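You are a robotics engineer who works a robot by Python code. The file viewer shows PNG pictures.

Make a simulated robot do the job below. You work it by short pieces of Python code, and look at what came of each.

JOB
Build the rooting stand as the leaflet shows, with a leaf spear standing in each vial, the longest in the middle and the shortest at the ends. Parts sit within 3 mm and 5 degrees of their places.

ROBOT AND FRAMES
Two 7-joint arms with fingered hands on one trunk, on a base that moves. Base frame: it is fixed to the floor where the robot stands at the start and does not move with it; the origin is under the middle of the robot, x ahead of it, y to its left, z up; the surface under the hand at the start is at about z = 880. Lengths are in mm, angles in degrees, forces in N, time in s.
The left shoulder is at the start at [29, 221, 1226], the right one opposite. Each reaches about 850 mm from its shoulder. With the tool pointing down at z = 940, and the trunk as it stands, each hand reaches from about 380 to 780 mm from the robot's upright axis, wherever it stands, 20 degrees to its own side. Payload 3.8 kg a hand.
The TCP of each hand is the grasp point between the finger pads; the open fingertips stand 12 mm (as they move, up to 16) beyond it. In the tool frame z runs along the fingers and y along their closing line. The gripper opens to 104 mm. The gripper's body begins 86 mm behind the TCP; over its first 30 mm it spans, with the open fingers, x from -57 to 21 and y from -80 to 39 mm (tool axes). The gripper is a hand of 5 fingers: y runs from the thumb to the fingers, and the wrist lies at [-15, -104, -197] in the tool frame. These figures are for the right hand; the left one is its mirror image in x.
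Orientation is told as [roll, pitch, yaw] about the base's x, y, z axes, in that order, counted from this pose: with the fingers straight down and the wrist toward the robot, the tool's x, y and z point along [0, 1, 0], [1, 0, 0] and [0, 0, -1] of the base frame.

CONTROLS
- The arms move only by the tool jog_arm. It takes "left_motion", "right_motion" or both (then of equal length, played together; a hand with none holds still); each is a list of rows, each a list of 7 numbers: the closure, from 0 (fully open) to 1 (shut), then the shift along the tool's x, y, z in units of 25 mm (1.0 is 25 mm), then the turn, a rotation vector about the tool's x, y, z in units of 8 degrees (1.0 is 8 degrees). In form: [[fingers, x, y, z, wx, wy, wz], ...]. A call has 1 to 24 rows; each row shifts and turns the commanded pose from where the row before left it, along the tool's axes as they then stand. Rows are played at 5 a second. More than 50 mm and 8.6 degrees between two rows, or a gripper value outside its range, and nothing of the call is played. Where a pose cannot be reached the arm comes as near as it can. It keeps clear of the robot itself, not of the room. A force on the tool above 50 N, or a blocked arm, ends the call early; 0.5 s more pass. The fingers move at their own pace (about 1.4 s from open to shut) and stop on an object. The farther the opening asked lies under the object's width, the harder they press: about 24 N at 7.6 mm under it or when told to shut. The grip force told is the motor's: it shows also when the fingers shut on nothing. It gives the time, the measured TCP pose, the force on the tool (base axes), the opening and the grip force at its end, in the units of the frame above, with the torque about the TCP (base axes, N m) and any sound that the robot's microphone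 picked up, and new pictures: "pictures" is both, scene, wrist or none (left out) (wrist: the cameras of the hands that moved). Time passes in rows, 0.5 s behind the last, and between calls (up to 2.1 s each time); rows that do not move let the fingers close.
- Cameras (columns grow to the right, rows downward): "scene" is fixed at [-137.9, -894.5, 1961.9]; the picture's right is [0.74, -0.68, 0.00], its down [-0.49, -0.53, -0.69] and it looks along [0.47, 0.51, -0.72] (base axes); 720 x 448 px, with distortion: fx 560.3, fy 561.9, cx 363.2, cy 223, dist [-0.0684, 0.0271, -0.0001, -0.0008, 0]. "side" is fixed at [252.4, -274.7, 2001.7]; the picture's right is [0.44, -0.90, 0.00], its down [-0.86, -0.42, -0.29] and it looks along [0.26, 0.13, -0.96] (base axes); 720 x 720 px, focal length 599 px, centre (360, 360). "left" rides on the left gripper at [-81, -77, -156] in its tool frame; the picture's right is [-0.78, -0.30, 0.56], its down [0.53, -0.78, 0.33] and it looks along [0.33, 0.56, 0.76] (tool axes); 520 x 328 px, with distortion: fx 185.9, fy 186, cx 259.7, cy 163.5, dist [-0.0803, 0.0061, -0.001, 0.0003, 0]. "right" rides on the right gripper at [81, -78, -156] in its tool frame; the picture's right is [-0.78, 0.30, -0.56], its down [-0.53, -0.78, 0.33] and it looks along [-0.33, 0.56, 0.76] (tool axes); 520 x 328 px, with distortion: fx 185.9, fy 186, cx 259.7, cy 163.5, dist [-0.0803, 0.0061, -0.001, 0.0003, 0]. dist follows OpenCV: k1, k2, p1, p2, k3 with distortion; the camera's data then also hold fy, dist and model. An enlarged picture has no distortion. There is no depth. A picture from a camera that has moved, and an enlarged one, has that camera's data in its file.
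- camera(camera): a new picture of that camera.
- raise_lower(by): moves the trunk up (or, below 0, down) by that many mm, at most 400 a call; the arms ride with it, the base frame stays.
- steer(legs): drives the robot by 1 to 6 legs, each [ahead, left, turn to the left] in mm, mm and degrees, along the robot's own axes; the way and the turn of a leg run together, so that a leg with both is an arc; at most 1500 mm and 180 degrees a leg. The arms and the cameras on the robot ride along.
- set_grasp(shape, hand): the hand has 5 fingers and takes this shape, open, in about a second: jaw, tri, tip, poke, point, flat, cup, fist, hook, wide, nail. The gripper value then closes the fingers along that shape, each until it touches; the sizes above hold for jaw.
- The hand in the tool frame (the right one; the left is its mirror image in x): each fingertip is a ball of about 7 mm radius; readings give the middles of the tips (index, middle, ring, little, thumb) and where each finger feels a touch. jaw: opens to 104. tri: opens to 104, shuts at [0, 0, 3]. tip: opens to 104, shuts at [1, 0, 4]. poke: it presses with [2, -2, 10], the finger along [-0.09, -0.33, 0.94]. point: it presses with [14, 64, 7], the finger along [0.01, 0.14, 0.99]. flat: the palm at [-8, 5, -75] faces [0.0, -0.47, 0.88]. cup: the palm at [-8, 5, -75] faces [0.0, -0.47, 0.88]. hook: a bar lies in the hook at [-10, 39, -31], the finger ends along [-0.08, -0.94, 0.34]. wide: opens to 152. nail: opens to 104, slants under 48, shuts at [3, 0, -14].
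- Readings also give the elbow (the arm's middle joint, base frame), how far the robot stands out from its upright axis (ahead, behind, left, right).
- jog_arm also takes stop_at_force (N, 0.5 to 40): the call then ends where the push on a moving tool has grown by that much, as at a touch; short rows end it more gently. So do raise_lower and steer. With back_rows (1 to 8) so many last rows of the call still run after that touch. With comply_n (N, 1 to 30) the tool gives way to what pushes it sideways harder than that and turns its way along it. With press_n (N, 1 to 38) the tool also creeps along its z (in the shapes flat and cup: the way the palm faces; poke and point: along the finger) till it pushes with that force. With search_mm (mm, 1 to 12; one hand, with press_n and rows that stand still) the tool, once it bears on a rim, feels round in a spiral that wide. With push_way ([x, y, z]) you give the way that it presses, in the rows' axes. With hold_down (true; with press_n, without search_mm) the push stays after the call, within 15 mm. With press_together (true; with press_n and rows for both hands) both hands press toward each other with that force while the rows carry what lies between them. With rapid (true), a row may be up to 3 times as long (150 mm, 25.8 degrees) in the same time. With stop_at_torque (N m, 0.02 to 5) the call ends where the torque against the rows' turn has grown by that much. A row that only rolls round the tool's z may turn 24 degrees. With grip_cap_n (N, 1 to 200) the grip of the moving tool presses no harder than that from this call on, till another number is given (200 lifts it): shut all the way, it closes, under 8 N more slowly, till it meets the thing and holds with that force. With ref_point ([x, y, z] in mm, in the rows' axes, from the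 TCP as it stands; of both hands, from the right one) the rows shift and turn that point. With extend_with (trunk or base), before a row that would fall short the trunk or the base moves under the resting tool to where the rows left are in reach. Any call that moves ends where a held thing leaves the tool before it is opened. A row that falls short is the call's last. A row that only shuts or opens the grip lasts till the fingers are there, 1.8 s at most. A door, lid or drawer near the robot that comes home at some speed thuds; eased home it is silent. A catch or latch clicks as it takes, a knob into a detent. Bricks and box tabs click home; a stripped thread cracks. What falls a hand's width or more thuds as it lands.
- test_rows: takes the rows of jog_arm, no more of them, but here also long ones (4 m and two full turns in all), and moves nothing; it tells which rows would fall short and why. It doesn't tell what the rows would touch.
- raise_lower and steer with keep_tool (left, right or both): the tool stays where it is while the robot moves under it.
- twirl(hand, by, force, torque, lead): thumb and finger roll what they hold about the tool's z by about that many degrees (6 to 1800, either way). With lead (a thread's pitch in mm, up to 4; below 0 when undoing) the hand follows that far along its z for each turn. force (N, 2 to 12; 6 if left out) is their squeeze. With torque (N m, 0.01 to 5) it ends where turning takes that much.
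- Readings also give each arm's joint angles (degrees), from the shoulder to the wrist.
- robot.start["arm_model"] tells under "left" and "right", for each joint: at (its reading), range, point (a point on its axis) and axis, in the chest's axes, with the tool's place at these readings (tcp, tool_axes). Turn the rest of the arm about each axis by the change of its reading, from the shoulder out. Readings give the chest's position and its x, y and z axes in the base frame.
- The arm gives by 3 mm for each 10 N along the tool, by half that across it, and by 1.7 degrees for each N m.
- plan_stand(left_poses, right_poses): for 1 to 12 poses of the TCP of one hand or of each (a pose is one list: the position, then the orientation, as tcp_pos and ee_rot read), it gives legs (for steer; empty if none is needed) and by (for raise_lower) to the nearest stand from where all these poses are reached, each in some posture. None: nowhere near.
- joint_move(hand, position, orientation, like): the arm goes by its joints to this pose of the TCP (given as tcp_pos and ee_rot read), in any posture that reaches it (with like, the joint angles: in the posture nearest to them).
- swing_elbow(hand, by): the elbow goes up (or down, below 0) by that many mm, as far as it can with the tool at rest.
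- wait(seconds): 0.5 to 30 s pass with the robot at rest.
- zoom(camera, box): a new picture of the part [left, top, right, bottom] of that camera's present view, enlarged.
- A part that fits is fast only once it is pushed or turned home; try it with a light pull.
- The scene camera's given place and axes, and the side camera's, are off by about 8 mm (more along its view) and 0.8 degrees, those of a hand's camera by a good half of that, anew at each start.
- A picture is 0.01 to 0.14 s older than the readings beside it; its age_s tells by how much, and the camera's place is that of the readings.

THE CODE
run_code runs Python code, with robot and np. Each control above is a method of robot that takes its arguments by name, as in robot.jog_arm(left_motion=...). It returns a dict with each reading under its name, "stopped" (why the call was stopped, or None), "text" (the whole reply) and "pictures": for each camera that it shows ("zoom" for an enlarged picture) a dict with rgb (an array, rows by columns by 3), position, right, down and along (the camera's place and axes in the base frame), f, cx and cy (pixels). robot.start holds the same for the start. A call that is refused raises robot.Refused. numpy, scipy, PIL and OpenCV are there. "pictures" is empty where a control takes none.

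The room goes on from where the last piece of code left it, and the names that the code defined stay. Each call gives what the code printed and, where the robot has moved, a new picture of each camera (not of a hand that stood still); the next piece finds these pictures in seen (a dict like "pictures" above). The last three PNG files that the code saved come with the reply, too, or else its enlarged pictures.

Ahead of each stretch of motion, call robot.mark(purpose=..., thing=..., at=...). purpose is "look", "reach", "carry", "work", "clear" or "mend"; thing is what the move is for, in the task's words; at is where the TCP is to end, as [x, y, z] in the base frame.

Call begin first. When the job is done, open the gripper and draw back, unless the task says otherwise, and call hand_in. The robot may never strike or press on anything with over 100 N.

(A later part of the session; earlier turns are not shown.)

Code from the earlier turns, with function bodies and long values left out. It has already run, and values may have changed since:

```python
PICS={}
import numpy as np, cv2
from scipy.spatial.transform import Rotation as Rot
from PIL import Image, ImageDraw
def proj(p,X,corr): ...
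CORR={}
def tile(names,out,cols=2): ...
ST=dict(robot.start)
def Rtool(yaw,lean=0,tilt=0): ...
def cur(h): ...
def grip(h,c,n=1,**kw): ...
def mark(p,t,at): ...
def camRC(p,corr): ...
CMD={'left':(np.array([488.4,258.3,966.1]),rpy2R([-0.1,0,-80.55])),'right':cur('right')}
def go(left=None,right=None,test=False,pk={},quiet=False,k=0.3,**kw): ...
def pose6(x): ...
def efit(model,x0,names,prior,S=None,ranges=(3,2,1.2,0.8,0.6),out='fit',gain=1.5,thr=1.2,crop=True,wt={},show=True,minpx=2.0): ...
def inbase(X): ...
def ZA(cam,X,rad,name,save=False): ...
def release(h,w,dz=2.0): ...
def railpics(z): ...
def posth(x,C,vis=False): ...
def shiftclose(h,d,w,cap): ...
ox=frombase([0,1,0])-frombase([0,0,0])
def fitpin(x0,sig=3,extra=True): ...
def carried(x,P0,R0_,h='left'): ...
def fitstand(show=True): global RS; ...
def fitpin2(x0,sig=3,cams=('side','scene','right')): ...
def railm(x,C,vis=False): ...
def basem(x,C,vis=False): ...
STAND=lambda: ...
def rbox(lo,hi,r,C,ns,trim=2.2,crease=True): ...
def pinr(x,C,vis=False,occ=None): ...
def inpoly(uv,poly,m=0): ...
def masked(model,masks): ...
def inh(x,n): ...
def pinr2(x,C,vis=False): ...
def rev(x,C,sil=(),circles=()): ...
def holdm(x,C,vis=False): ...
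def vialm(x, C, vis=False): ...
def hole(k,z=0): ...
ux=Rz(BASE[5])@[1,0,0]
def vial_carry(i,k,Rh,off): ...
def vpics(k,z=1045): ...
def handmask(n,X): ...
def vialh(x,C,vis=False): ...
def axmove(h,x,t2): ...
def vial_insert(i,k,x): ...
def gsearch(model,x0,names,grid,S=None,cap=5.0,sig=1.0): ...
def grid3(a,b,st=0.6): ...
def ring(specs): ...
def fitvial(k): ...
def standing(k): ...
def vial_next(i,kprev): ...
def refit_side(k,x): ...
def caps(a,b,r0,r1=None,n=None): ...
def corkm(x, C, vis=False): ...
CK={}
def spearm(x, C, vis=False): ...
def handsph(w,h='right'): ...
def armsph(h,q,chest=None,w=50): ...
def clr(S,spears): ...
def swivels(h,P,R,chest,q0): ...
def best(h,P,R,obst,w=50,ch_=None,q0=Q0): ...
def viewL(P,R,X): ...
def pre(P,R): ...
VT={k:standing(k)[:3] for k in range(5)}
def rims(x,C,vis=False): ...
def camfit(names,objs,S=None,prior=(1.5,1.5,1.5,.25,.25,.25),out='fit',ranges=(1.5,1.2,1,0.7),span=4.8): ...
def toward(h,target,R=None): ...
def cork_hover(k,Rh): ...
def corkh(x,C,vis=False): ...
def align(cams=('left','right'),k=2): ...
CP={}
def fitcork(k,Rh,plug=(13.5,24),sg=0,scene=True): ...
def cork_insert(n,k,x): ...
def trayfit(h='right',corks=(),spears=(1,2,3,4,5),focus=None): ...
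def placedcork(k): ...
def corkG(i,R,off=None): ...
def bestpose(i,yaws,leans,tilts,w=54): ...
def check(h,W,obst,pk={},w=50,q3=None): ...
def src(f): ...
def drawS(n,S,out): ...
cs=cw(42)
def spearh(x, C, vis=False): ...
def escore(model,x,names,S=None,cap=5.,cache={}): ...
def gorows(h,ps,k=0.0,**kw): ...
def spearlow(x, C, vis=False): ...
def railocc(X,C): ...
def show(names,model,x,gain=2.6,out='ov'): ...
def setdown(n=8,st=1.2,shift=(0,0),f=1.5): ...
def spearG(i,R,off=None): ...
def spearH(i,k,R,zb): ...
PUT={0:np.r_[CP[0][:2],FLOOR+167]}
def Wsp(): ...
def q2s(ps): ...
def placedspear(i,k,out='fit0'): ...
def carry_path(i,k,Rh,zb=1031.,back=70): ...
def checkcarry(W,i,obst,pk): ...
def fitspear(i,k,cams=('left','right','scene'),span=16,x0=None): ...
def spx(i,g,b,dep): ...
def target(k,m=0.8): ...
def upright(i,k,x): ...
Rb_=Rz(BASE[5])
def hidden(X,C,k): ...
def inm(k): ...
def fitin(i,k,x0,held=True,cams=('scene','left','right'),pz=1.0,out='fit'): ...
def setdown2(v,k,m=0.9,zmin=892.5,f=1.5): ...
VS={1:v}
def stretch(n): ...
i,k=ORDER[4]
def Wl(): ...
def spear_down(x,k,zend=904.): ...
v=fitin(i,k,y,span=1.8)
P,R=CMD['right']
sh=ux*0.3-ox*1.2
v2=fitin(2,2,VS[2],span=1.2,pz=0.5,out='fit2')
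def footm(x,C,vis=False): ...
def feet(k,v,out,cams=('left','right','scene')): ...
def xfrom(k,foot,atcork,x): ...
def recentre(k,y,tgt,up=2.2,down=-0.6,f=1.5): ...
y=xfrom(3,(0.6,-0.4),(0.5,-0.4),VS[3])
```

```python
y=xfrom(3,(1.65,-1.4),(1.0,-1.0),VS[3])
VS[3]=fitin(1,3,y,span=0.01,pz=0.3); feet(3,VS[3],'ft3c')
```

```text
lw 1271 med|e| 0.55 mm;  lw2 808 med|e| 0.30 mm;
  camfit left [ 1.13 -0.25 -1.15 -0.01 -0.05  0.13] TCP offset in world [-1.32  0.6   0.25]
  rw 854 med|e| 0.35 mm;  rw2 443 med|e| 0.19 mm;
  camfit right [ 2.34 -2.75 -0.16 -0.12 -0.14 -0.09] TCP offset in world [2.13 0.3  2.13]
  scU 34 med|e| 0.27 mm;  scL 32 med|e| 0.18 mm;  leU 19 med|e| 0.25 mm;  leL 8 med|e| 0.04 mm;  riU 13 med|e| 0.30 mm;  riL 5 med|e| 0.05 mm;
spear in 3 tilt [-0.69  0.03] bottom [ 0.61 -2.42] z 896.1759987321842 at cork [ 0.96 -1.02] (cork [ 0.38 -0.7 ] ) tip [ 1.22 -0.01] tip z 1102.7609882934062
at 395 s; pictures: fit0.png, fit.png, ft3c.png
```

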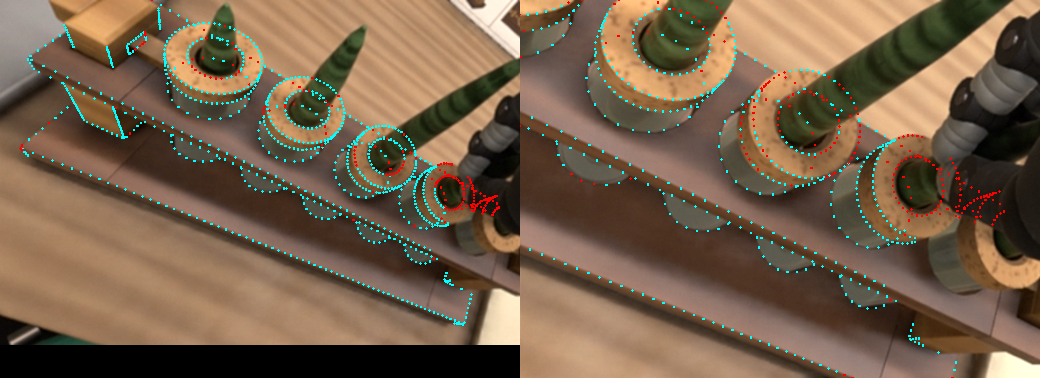

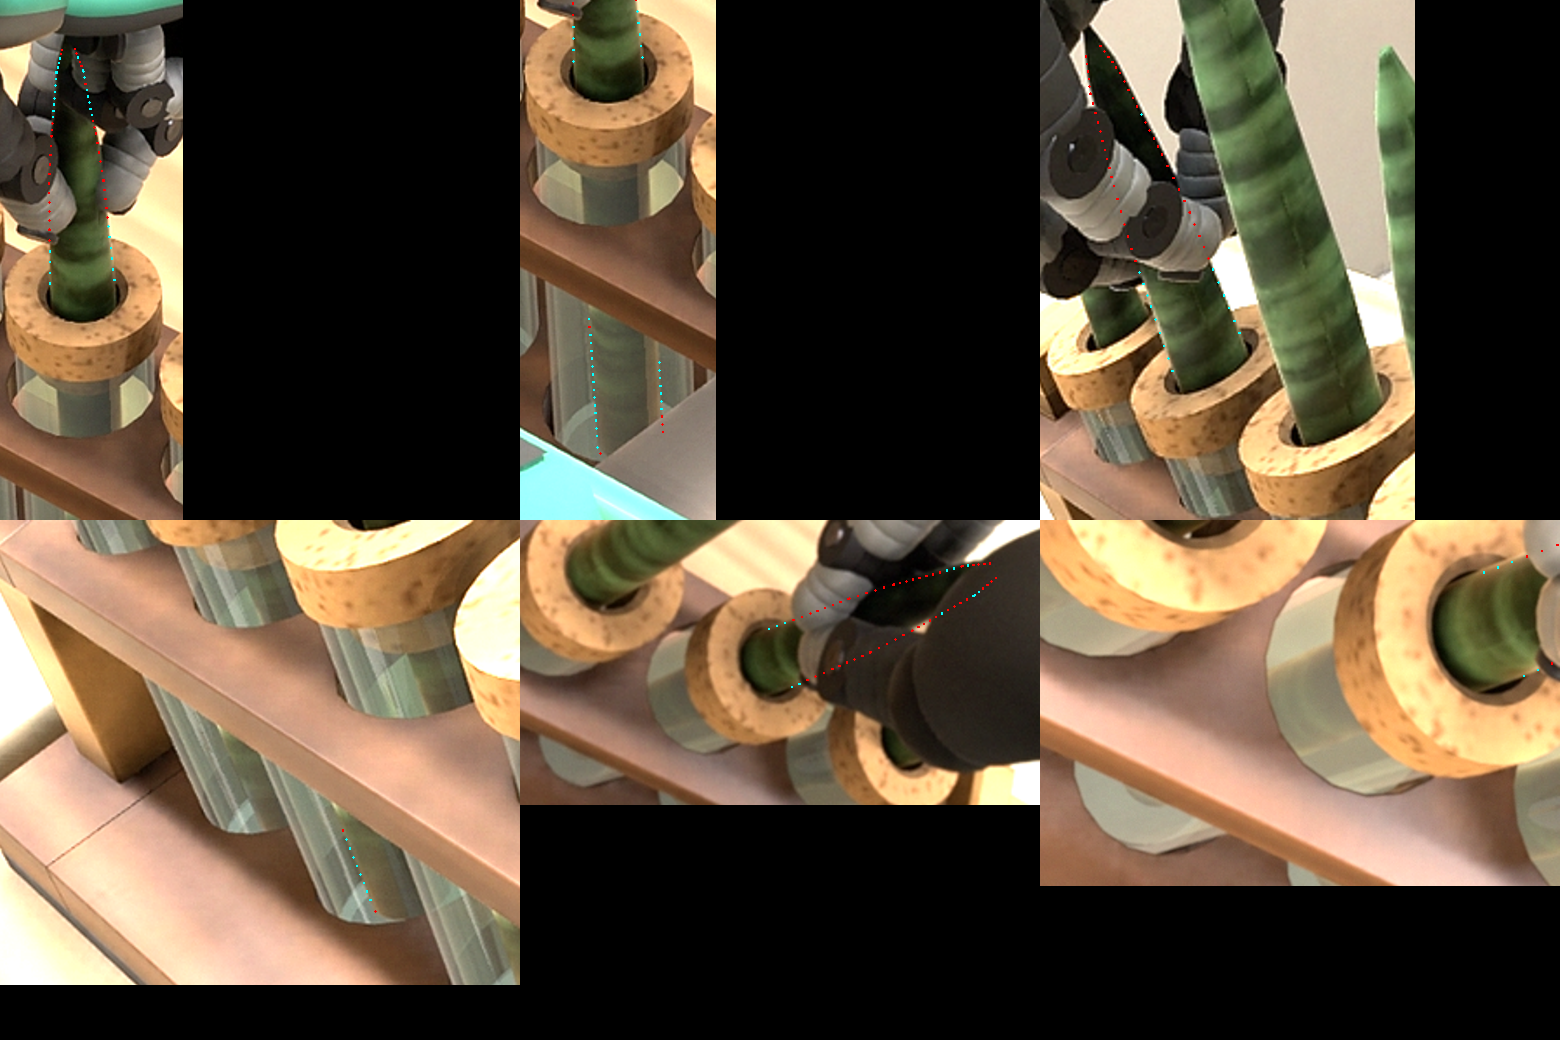

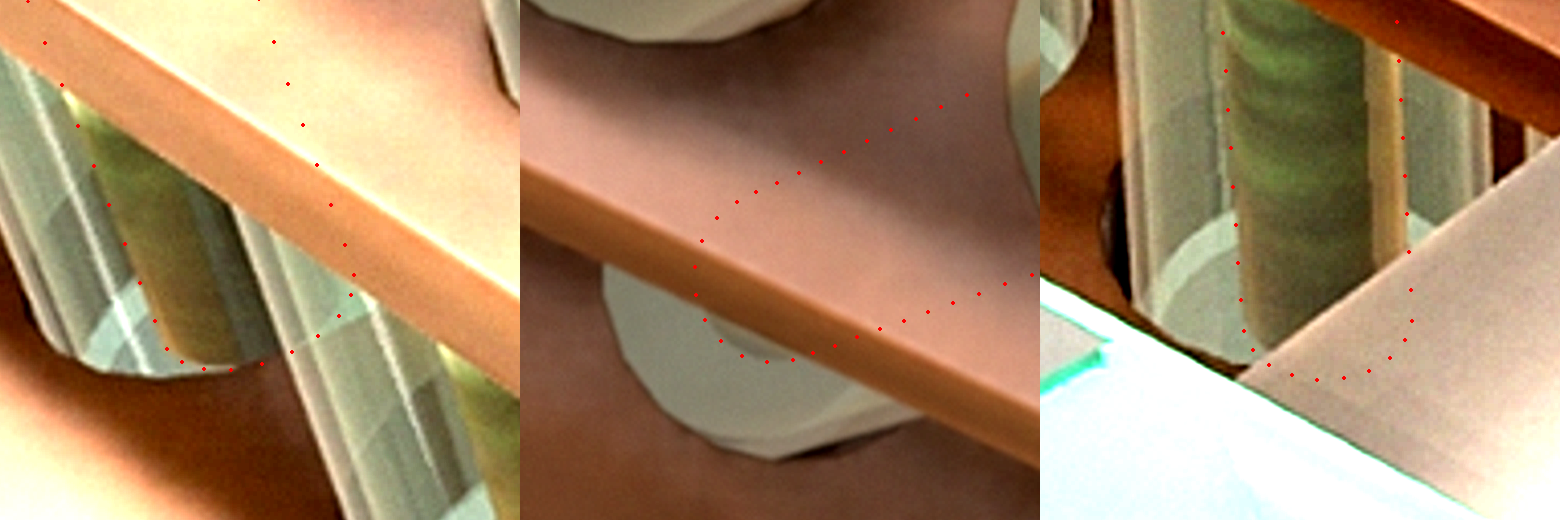

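```python
PUT[3]=np.r_[VS[3][:2],1104.]; PUT[2]=np.r_[hole(2)[:2]+Rb_[:2,:2]@[-1.0,0.3],1144.5]
P,R=CMD['right']; Rg=Rtool(12,0,-3); dd=np.array([2.2,0.2,1.8])
gp=np.r_[hole(2)[:2]+Rb_[:2,:2]@[-0.4,0.0],1144.5-42]; G=gp-Rg@np.array([-1.2,0.3,3.4])-dd; print(G)
W=[(P+[0,0,52],Rg,cs),(G+[0,0,8],Rg,cs),(G,Rg,cs)]; pk=dict(v=14,w=3,blend=12)
ps=check('right',W,list(PUT.values()),pk,42)
S_=[clr(np.c_[handsph(42)[:,:3]@p[1].T+p[0]+dd,handsph(42)[:,3]],[PUT[j] for j in range(5)]) for p in ps]; print(np.array(S_).round().astype(int).T)
if np.min(S_)>8:
    mark('clear','medium spear',P+[0,0,50]); grip('right',cs)
    mark('mend','long spear',G); r=go(right=W,pk=pk,k=0.0)
    v2=fitin(2,2,v2,span=0.6,pz=0.3); P_,R_=cur('right'); d=align(('right',),k=2); t,Ro=pose6([*v2[:5],0]); print('grip point in tool',R_.T@(t+Ro@[0,0,v2[5]-42]-P_-d))
    feet(3,VS[3],'ft3d')
```

```text
[ 427.82 -128.88 1104.08]
check: 10 rows, joint margin 13, error 0.0, max q2 26, clearance [8, 10, 12, 14, 16, 18, 14, 12, 12, 11]
[[122 123 125 127 124 113 101  93  87  86]
 [ 73  74  75  77  72  60  49  40  36  36]
 [ 20  24  29  31  26  18  14  14  13  13]
 [  8  10  12  14  15  20  29  36  37  34]
 [ 32  36  40  47  58  68  79  86  89  88]]
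right P [434.6, -175.4, 1057.8] rot [-2.5, -2.7, 10.2] F [0.27, -0.02, 0.43] T [-0.02, -0.01, 0.01] w 42.1 g 0.0 q [118, 23, -104, 130, 68, -87, 109]
right P [429.0, -127.4, 1103.6] rot [0.2, -2.9, 11.7] F [-0.9, -0.4, -0.5] T [-0.02, -0.02, 0.02] w 42.1 g 0.0 q [121, 18, -97, 123, 74, -88, 106]
  meas-cmd [ 1.18  1.48 -0.48]
  lw 1262 med|e| 0.55 mm;  lw2 803 med|e| 0.31 mm;
  camfit left [ 0.81 -0.25 -1.1  -0.   -0.01  0.13] TCP offset in world [-1.15  0.56  0.34]
  rw 886 med|e| 0.31 mm;  rw2 583 med|e| 0.20 mm;
  camfit right [ 2.8  -3.54 -0.22 -0.07 -0.08 -0.1 ] TCP offset in world [3.   0.45 2.88]
  scU 96 med|e| 0.28 mm;  scL 51 med|e| 0.09 mm;  leU 96 med|e| 0.31 mm;  leL 8 med|e| 0.01 mm;  riU 96 med|e| 0.27 mm;  riL 25 med|e| 0.15 mm;
spear in 2 tilt [ 0.94 -0.42] bottom [1.3 3.5] z 897.249357067769 at cork [0.04 1.76] (cork [ 0.53 -1.17] ) tip [-1.31 -0.12] tip z 1144.5090883202763
  rw 877 med|e| 0.36 mm;  rw2 602 med|e| 0.21 mm;
  camfit right [ 2.32 -3.89 -0.88 -0.11  0.08 -0.17] TCP offset in world [2.73 0.67 3.52]
grip point in tool [-2.29 -2.29  4.49]
at 399 s; pictures: scene, right, side, fit.png, fit0.png, ft3d.png
```

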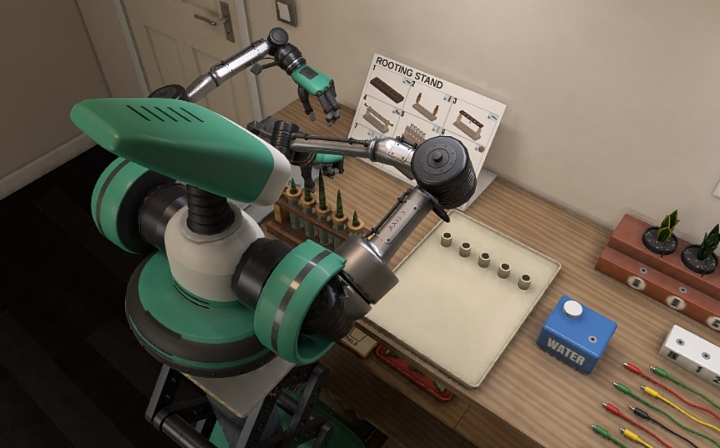

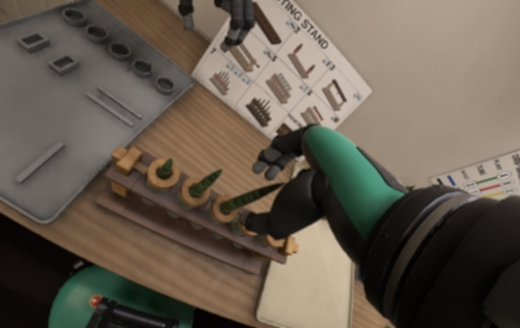

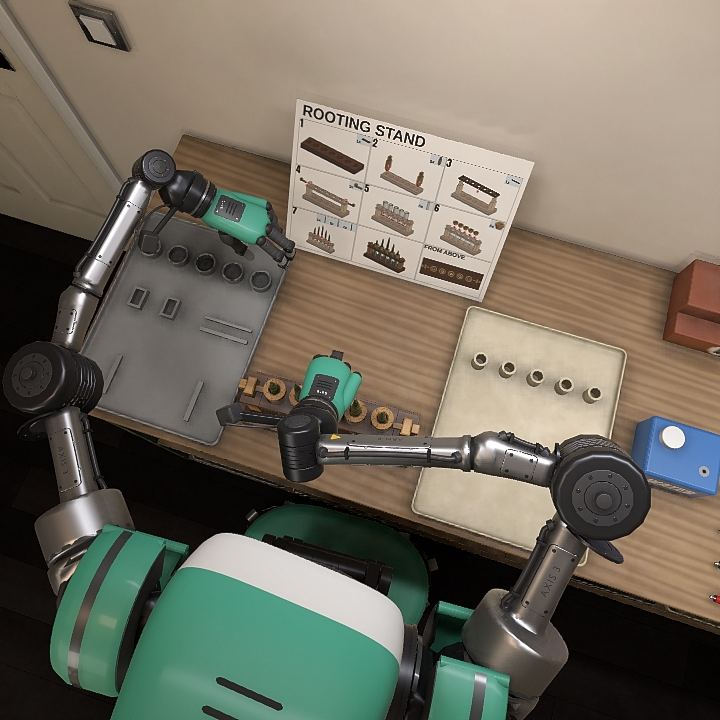

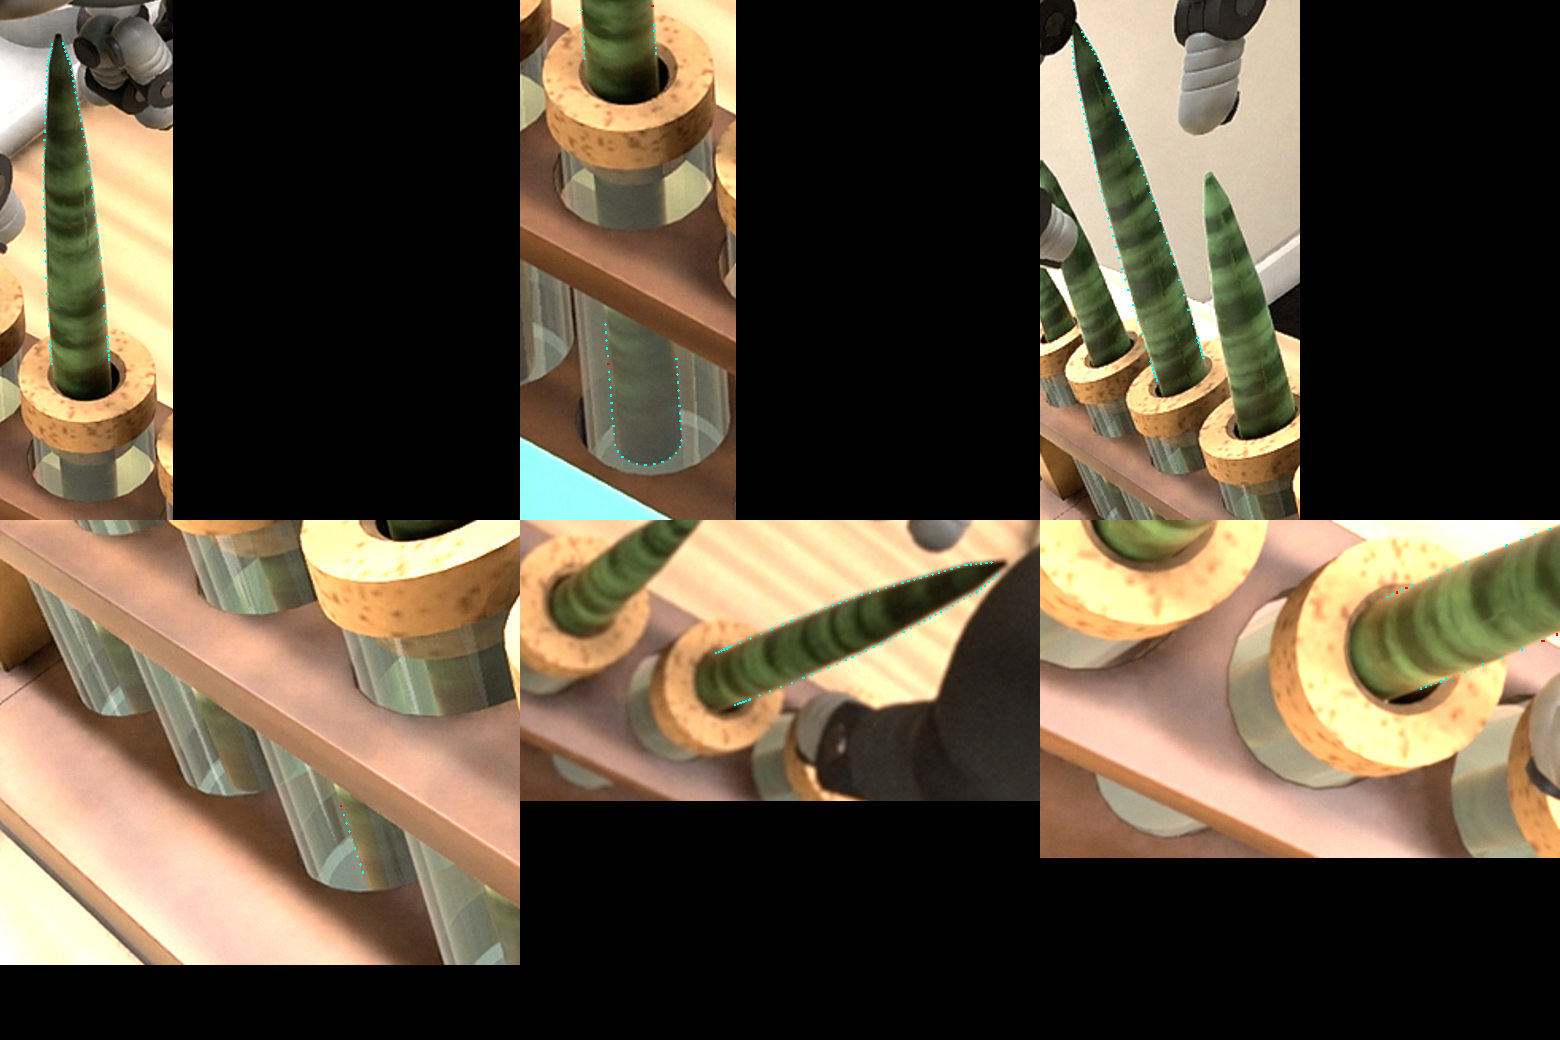

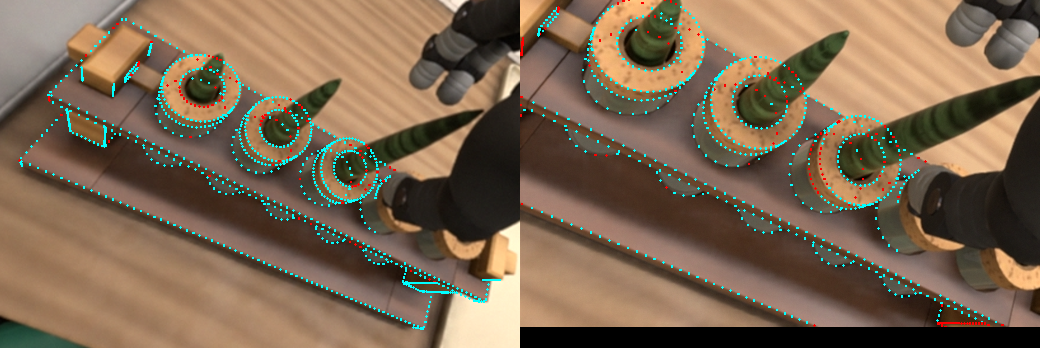

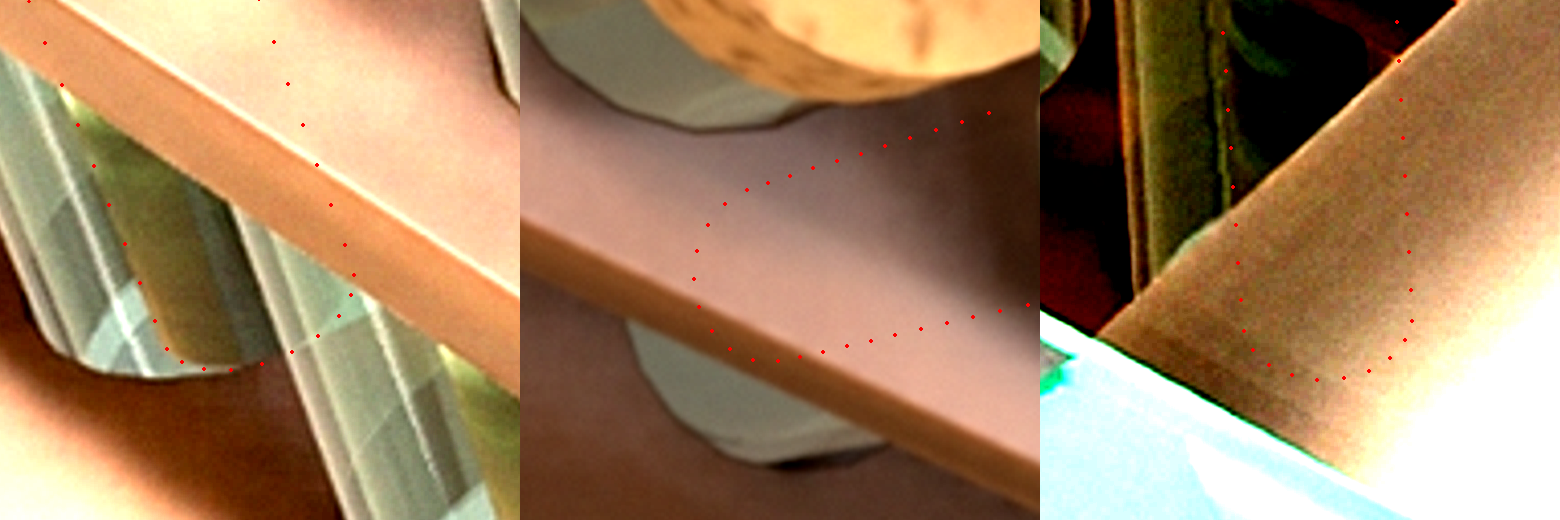

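```python
mark('mend','long spear',cur('right')[0])
grip('right',1.0,n=4,grip_cap_n=8); print(ST['right_fingertips'])
y=xfrom(2,(1.0,3.0),(0.3,1.6),v2)
v2=fitin(2,2,y,span=1.8,pz=0.3); feet(2,v2,'ft2b')
```

```text
right P [428.9, -127.6, 1103.6] rot [0.2, -2.9, 11.7] F [0.24, -0.05, 0.09] T [0.05, 0.0, 0.02] w 0.2 g 5.3 q [121, 18, -97, 123, 74, -88, 106]
  touch [[4.0, -0.1, 4.3], [-5.5, 1.7, 3.2], None, None, [-0.5, -2.6, 2.5]]
[[8.8, 2.0, 3.0], [-8.0, 6.2, 3.4], [-24.6, -6.9, -62.2], [-35.7, -7.4, -68.3], [-0.6, -7.4, 2.4]]
  lw 1270 med|e| 0.56 mm;  lw2 823 med|e| 0.34 mm;
  camfit left [ 0.37  0.01 -0.84 -0.01  0.07  0.07] TCP offset in world [-0.81  0.6   0.14]
  rw 880 med|e| 0.23 mm;  rw2 572 med|e| 0.20 mm;
  camfit right [ 2.63 -3.47  0.03 -0.1  -0.07 -0.1 ] TCP offset in world [3.   0.41 2.57]
  scU 52 med|e| 0.33 mm;  scL 35 med|e| 0.32 mm;  leU 39 med|e| 0.40 mm;  leL 2 med|e| 0.24 mm;  riU 52 med|e| 0.37 mm;  riL 22 med|e| 0.10 mm;
spear in 2 tilt [0.19 0.16] bottom [0.23 1.51] z 896.2555128698233 at cork [0.47 1.06] (cork [ 0.53 -1.17] ) tip [0.72 0.58] tip z 1143.5532607673563
at 402 s; pictures: scene, right, side, fit0.png, fit.png, ft2b.png
```

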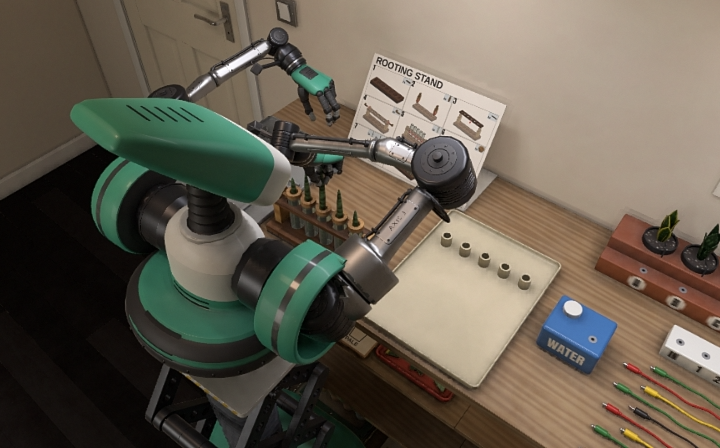

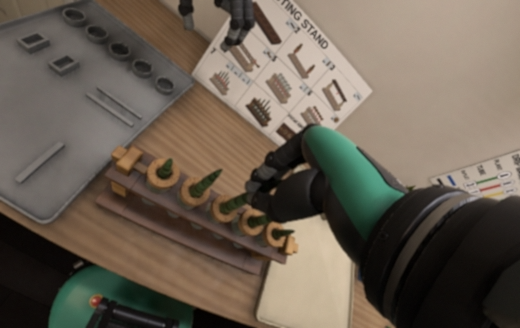

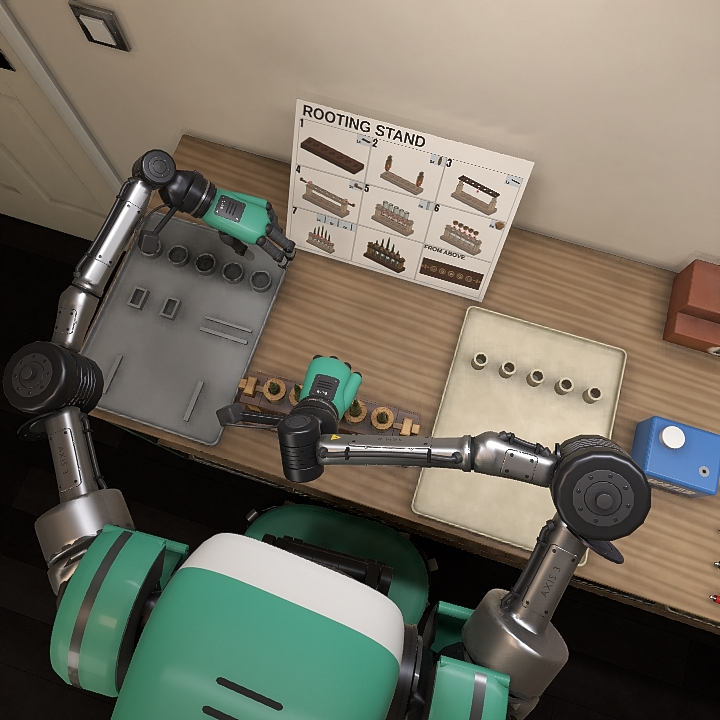

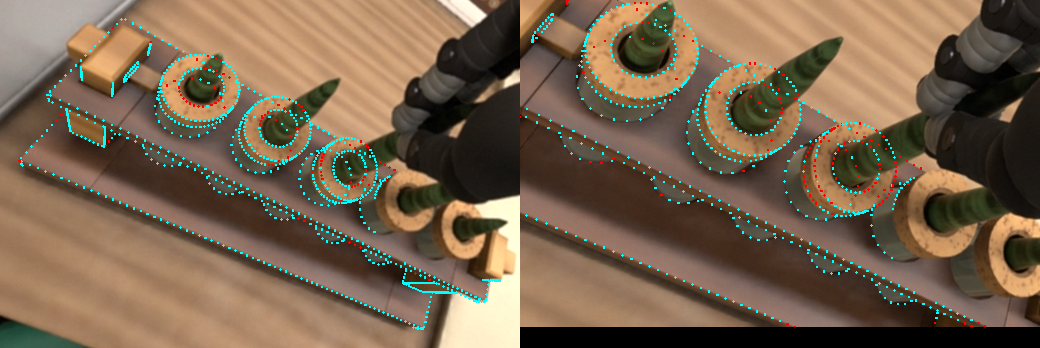

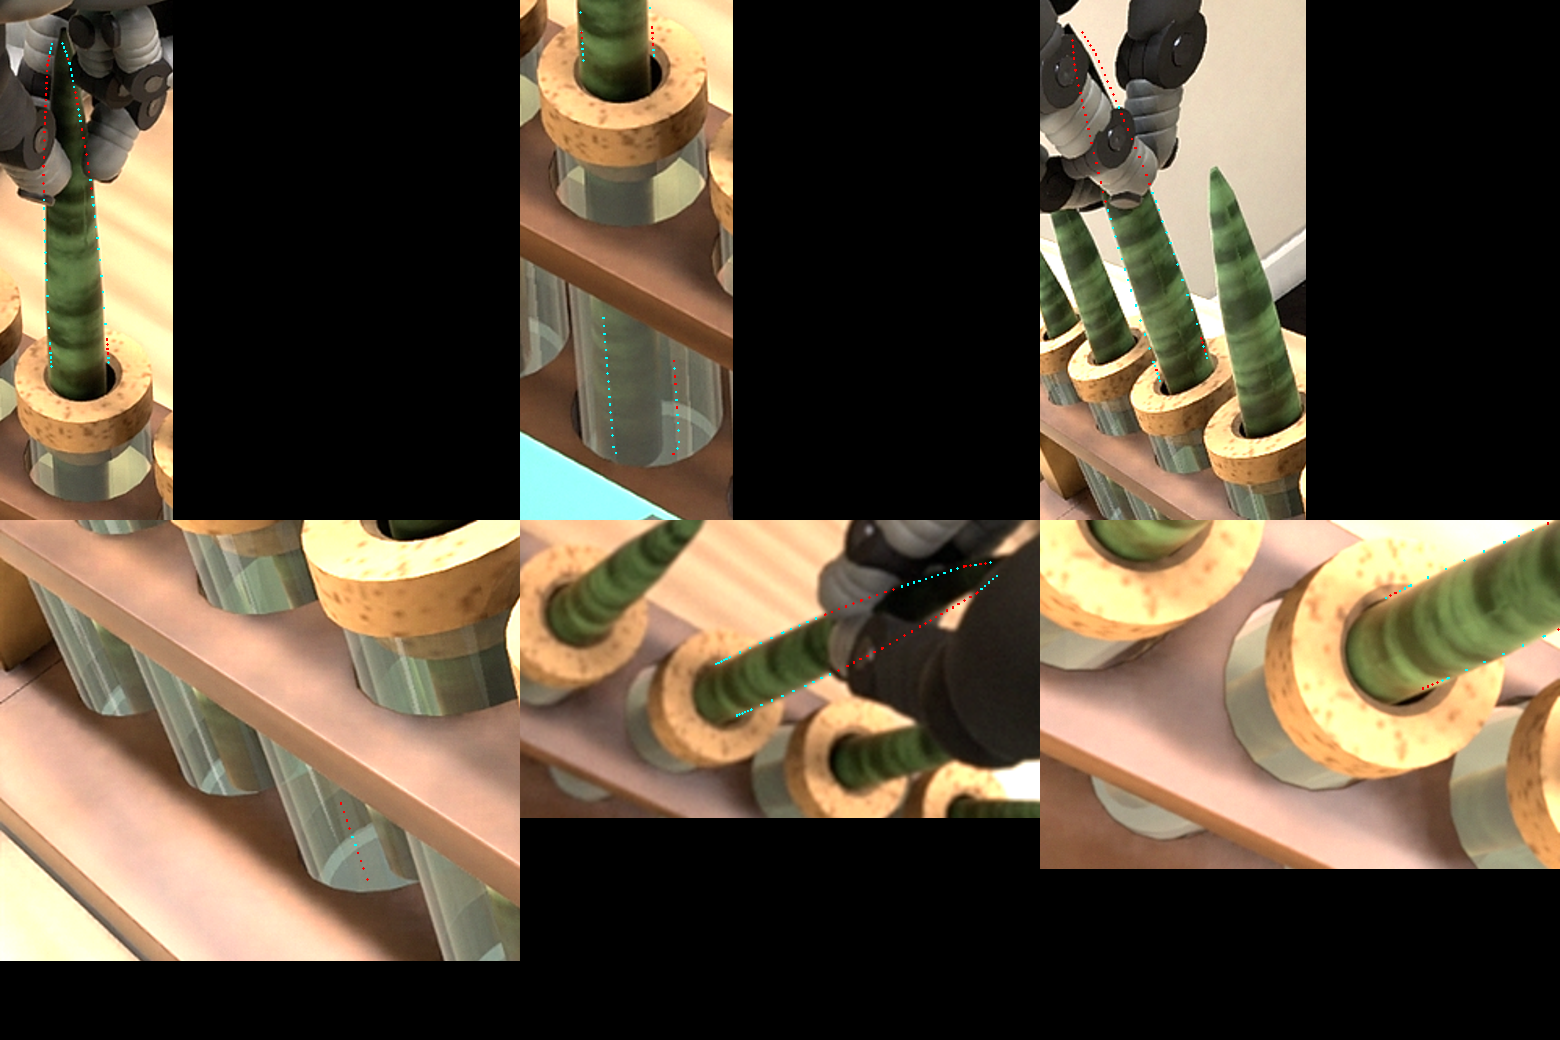

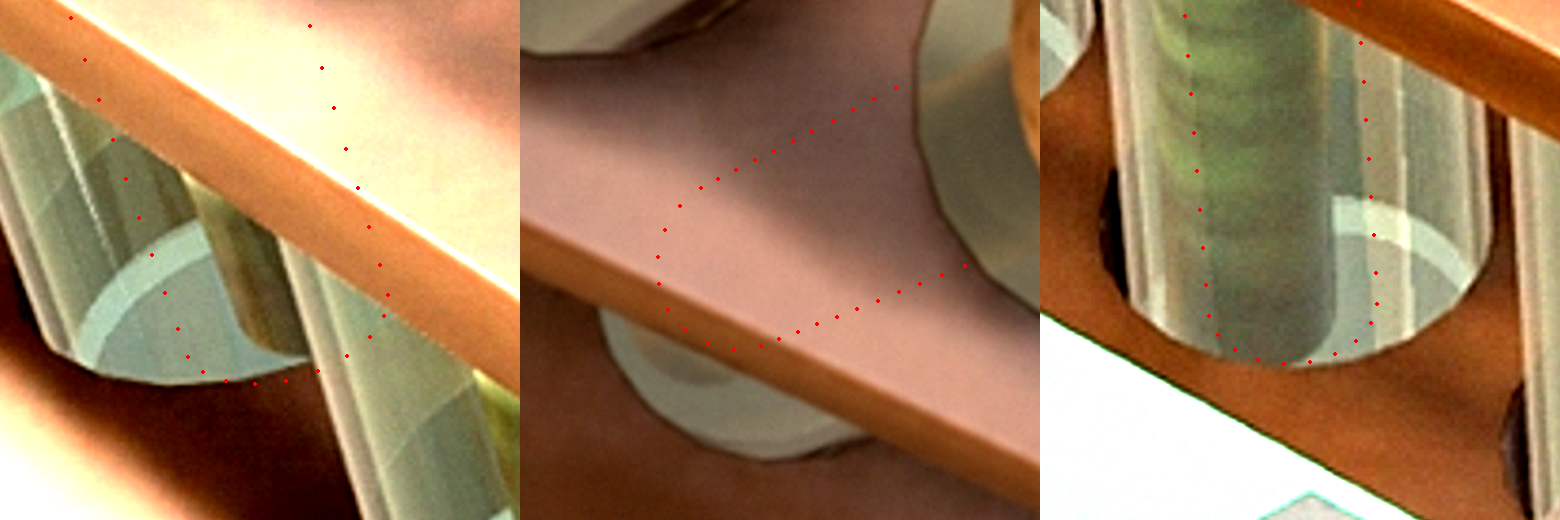

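```python
y=xfrom(2,(-5.0,2.0),(-0.6,1.3),v2)
v2=fitin(2,2,y,span=0.6,pz=0.3); feet(2,v2,'ft2c')
X=np.r_[hole(2)[:2],1022]; ZA('scene',X,50,'cs'); ZA('left',X,50,'lk'); ZA('right',X,40,'rk')
cv=efit(corkm,[*X,0,0,*CK[1][5:]],['cs','lk','rk'],[2,2,1,1,1,0,0,0,0,0,0],S=caps(v2[:3]+[2,0,126],v2[:3]+[4,0,200],8.5),ranges=(2,1.2,.8,.5),out='fit0'); print('cork',inbase(cv[:3])-inbase(hole(2)),cv[2:5])
```

```text
lw 1271 med|e| 0.55 mm;  lw2 812 med|e| 0.34 mm;
  camfit left [ 0.73 -0.1  -0.95 -0.01  0.01  0.09] TCP offset in world [-1.04  0.59  0.15]
  rw 877 med|e| 0.34 mm;  rw2 583 med|e| 0.21 mm;
  camfit right [ 2.66 -3.44  0.11 -0.09 -0.09 -0.1 ] TCP offset in world [3.04 0.4  2.5 ]
  scU 64 med|e| 0.10 mm;  scL 40 med|e| 0.17 mm;  leU 45 med|e| 0.45 mm;  leL 6 med|e| 0.14 mm;  riU 54 med|e| 0.32 mm;  riL 29 med|e| 0.09 mm;
spear in 2 tilt [0.18 1.79] bottom [-4.57  2.56] z 895.07593916074 at cork [-0.95  1.42] (cork [ 0.53 -1.17] ) tip [2.84 0.23] tip z 1142.253956454772
  cs 102 med|e| 0.10 mm;  lk 82 med|e| 0.09 mm;  rk 97 med|e| 0.07 mm;
cork [  0.18   0.22 113.4 ] [1021.97   -0.19   -0.27]
at 402 s; pictures: fit.png, ft2c.png, fit0.png
```

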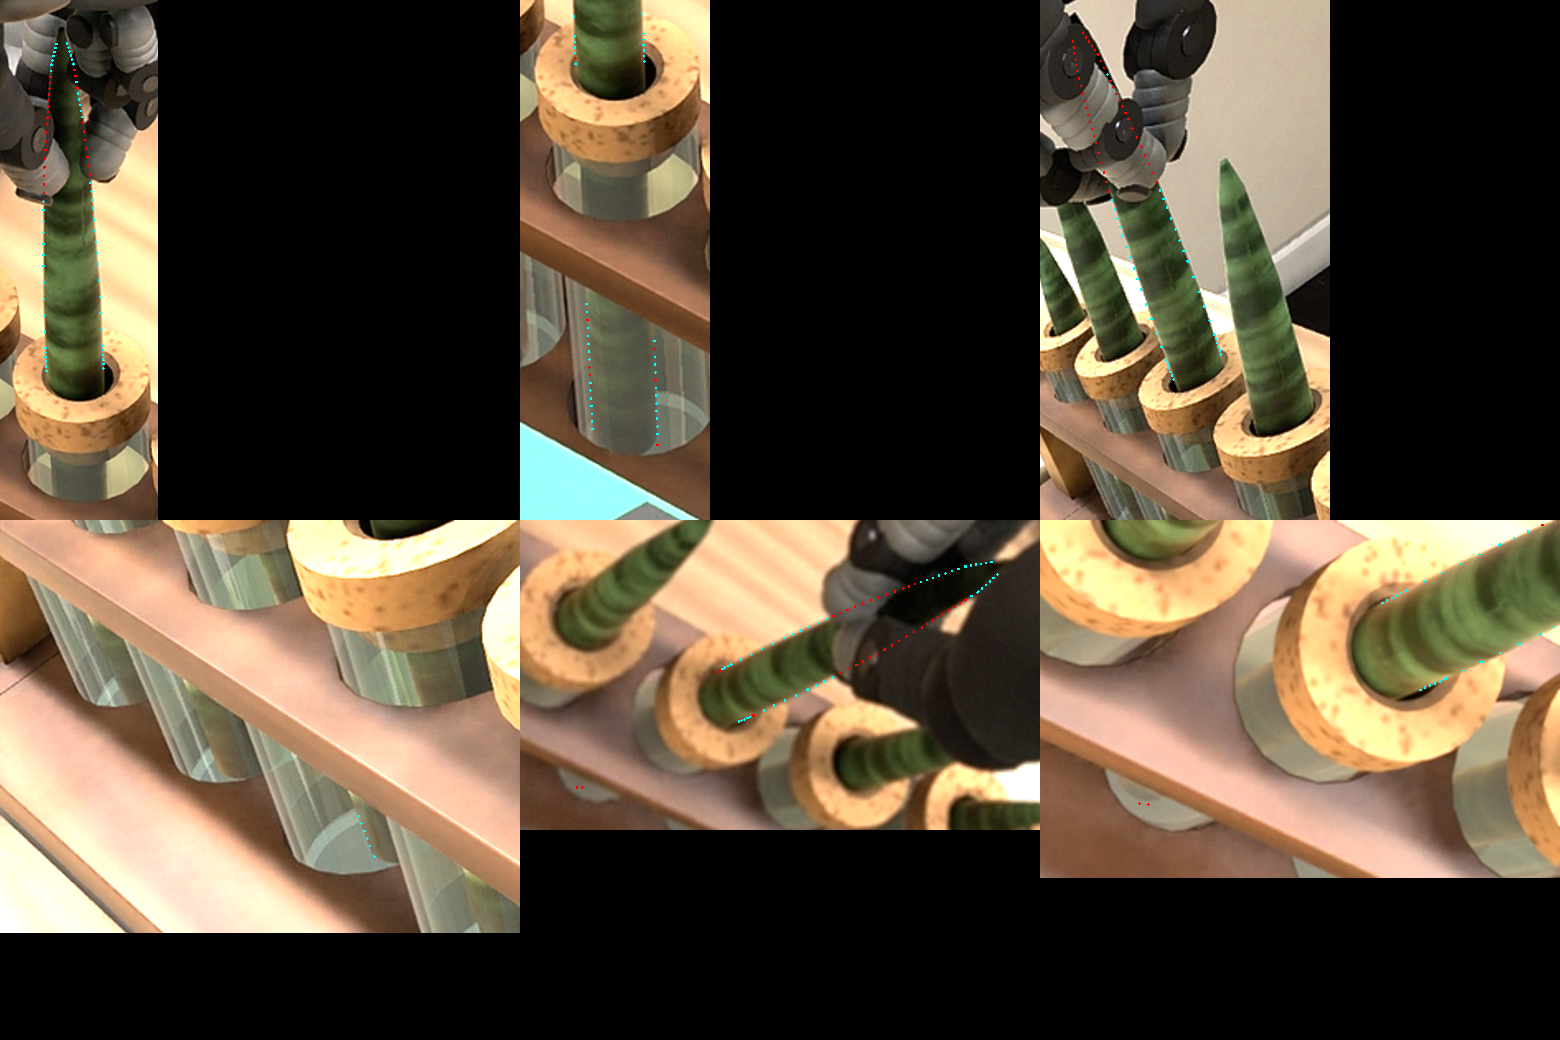

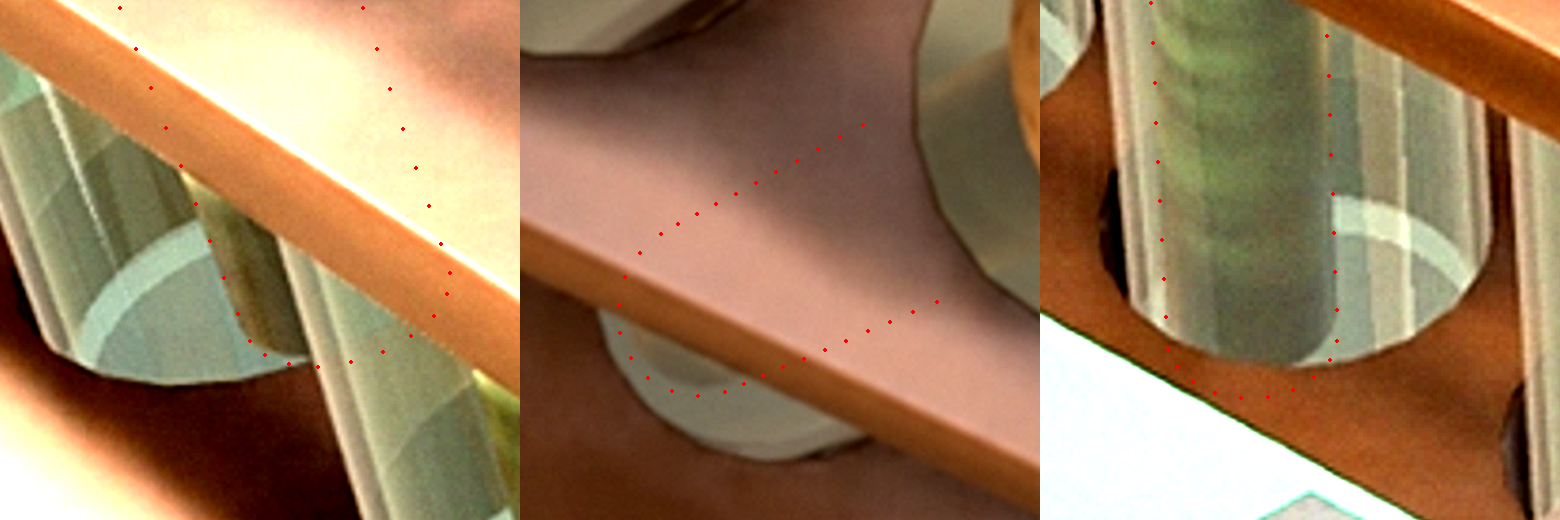

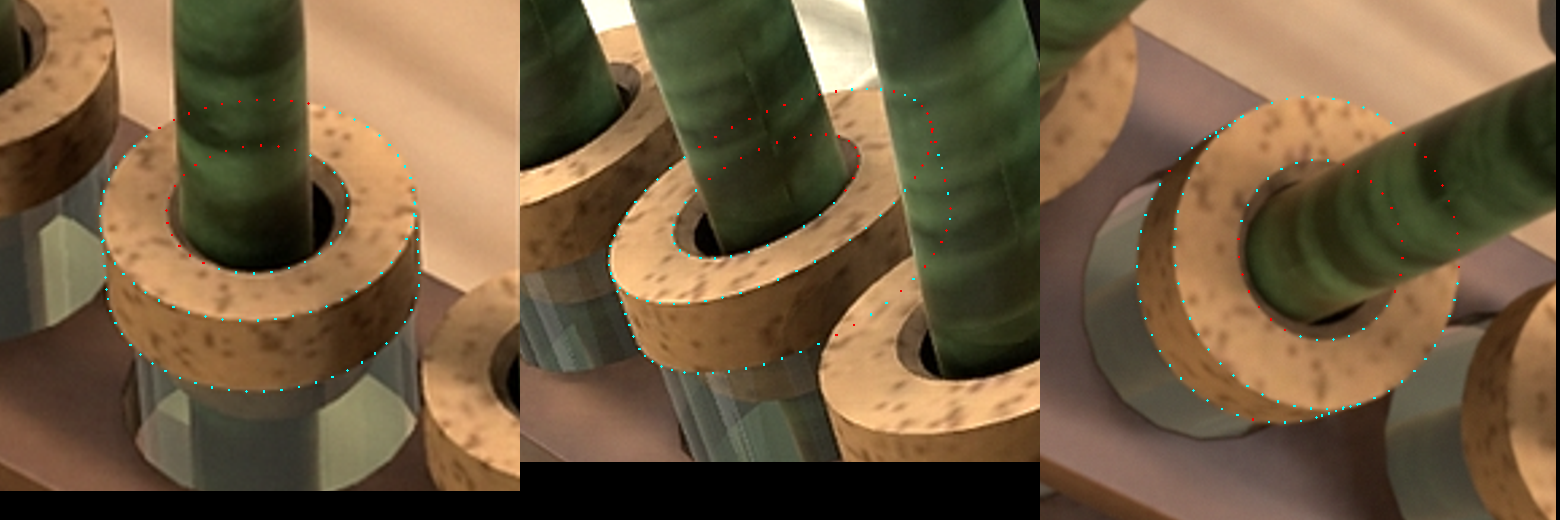

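```python
CP[2]=cv
y=xfrom(2,(-4.5,2.5),(-0.95,1.4),v2); P,R=CMD['right']
Pe,Re=axmove('right',y,[*(hole(2)[:2]+Rb_[:2,:2]@[0.25,0.0]),y[2]]); rv=Rot.from_matrix(Re@R.T).as_rotvec(); print(Pe-P,np.degrees(rv))
at=lambda s,z:(P+(Pe-P)*s+[0,0,z],Rot.from_rotvec(rv*s).as_matrix()@R,1.0)
mark('mend','long spear',Pe)
r=gorows('right',[at(0,1.6),at(0.25,3),at(0.6,3),at(0.9,3),at(1,3)],stop_at_force=3)
y=xfrom(2,(0,0),(0.2,0.1),v2); y[2]=900.3
v2=fitin(2,2,y,span=2.4,pz=1.0); feet(2,v2,'ft2d')
```

```text
[-1.29 -0.86 -0.05] [-0.17 -1.79 -0.  ]
right P [428.9, -130.1, 1106.9] rot [0.0, -4.4, 11.9] F [-0.5, 0.9, 0.2] T [0.01, 0.03, 0.02] w 0.2 g 5.5 q [121, 17, -97, 123, 73, -88, 107]
  touch [[3.8, -1.0, 4.3], [-5.2, 2.3, 3.9], None, None, [-0.6, -3.0, 3.6]]
  meas-cmd [ 2.37 -0.35 -0.13] stopped None
  lw 1264 med|e| 0.53 mm;  lw2 824 med|e| 0.26 mm;
  camfit left [ 1.09  0.05 -0.77 -0.02  0.01  0.04] TCP offset in world [-1.19  0.6  -0.27]
  rw 895 med|e| 0.20 mm;  rw2 624 med|e| 0.20 mm;
  camfit right [ 2.16 -2.77  0.15 -0.13 -0.08 -0.18] TCP offset in world [2.32 0.17 1.99]
  scU 64 med|e| 0.22 mm;  scL 37 med|e| 0.19 mm;  leU 58 med|e| 0.29 mm;  leL 4 med|e| 0.39 mm;  riU 55 med|e| 0.39 mm;  riL 24 med|e| 0.14 mm;
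spear in 2 tilt [-0.04  0.43] bottom [-1.23  1.45] z 900.7836591236313 at cork [-0.37  1.35] (cork [0.18 0.22] ) tip [0.61 1.24] tip z 1148.0767466771088
at 403 s; pictures: scene, side, fit0.png, fit.png, ft2d.png
```

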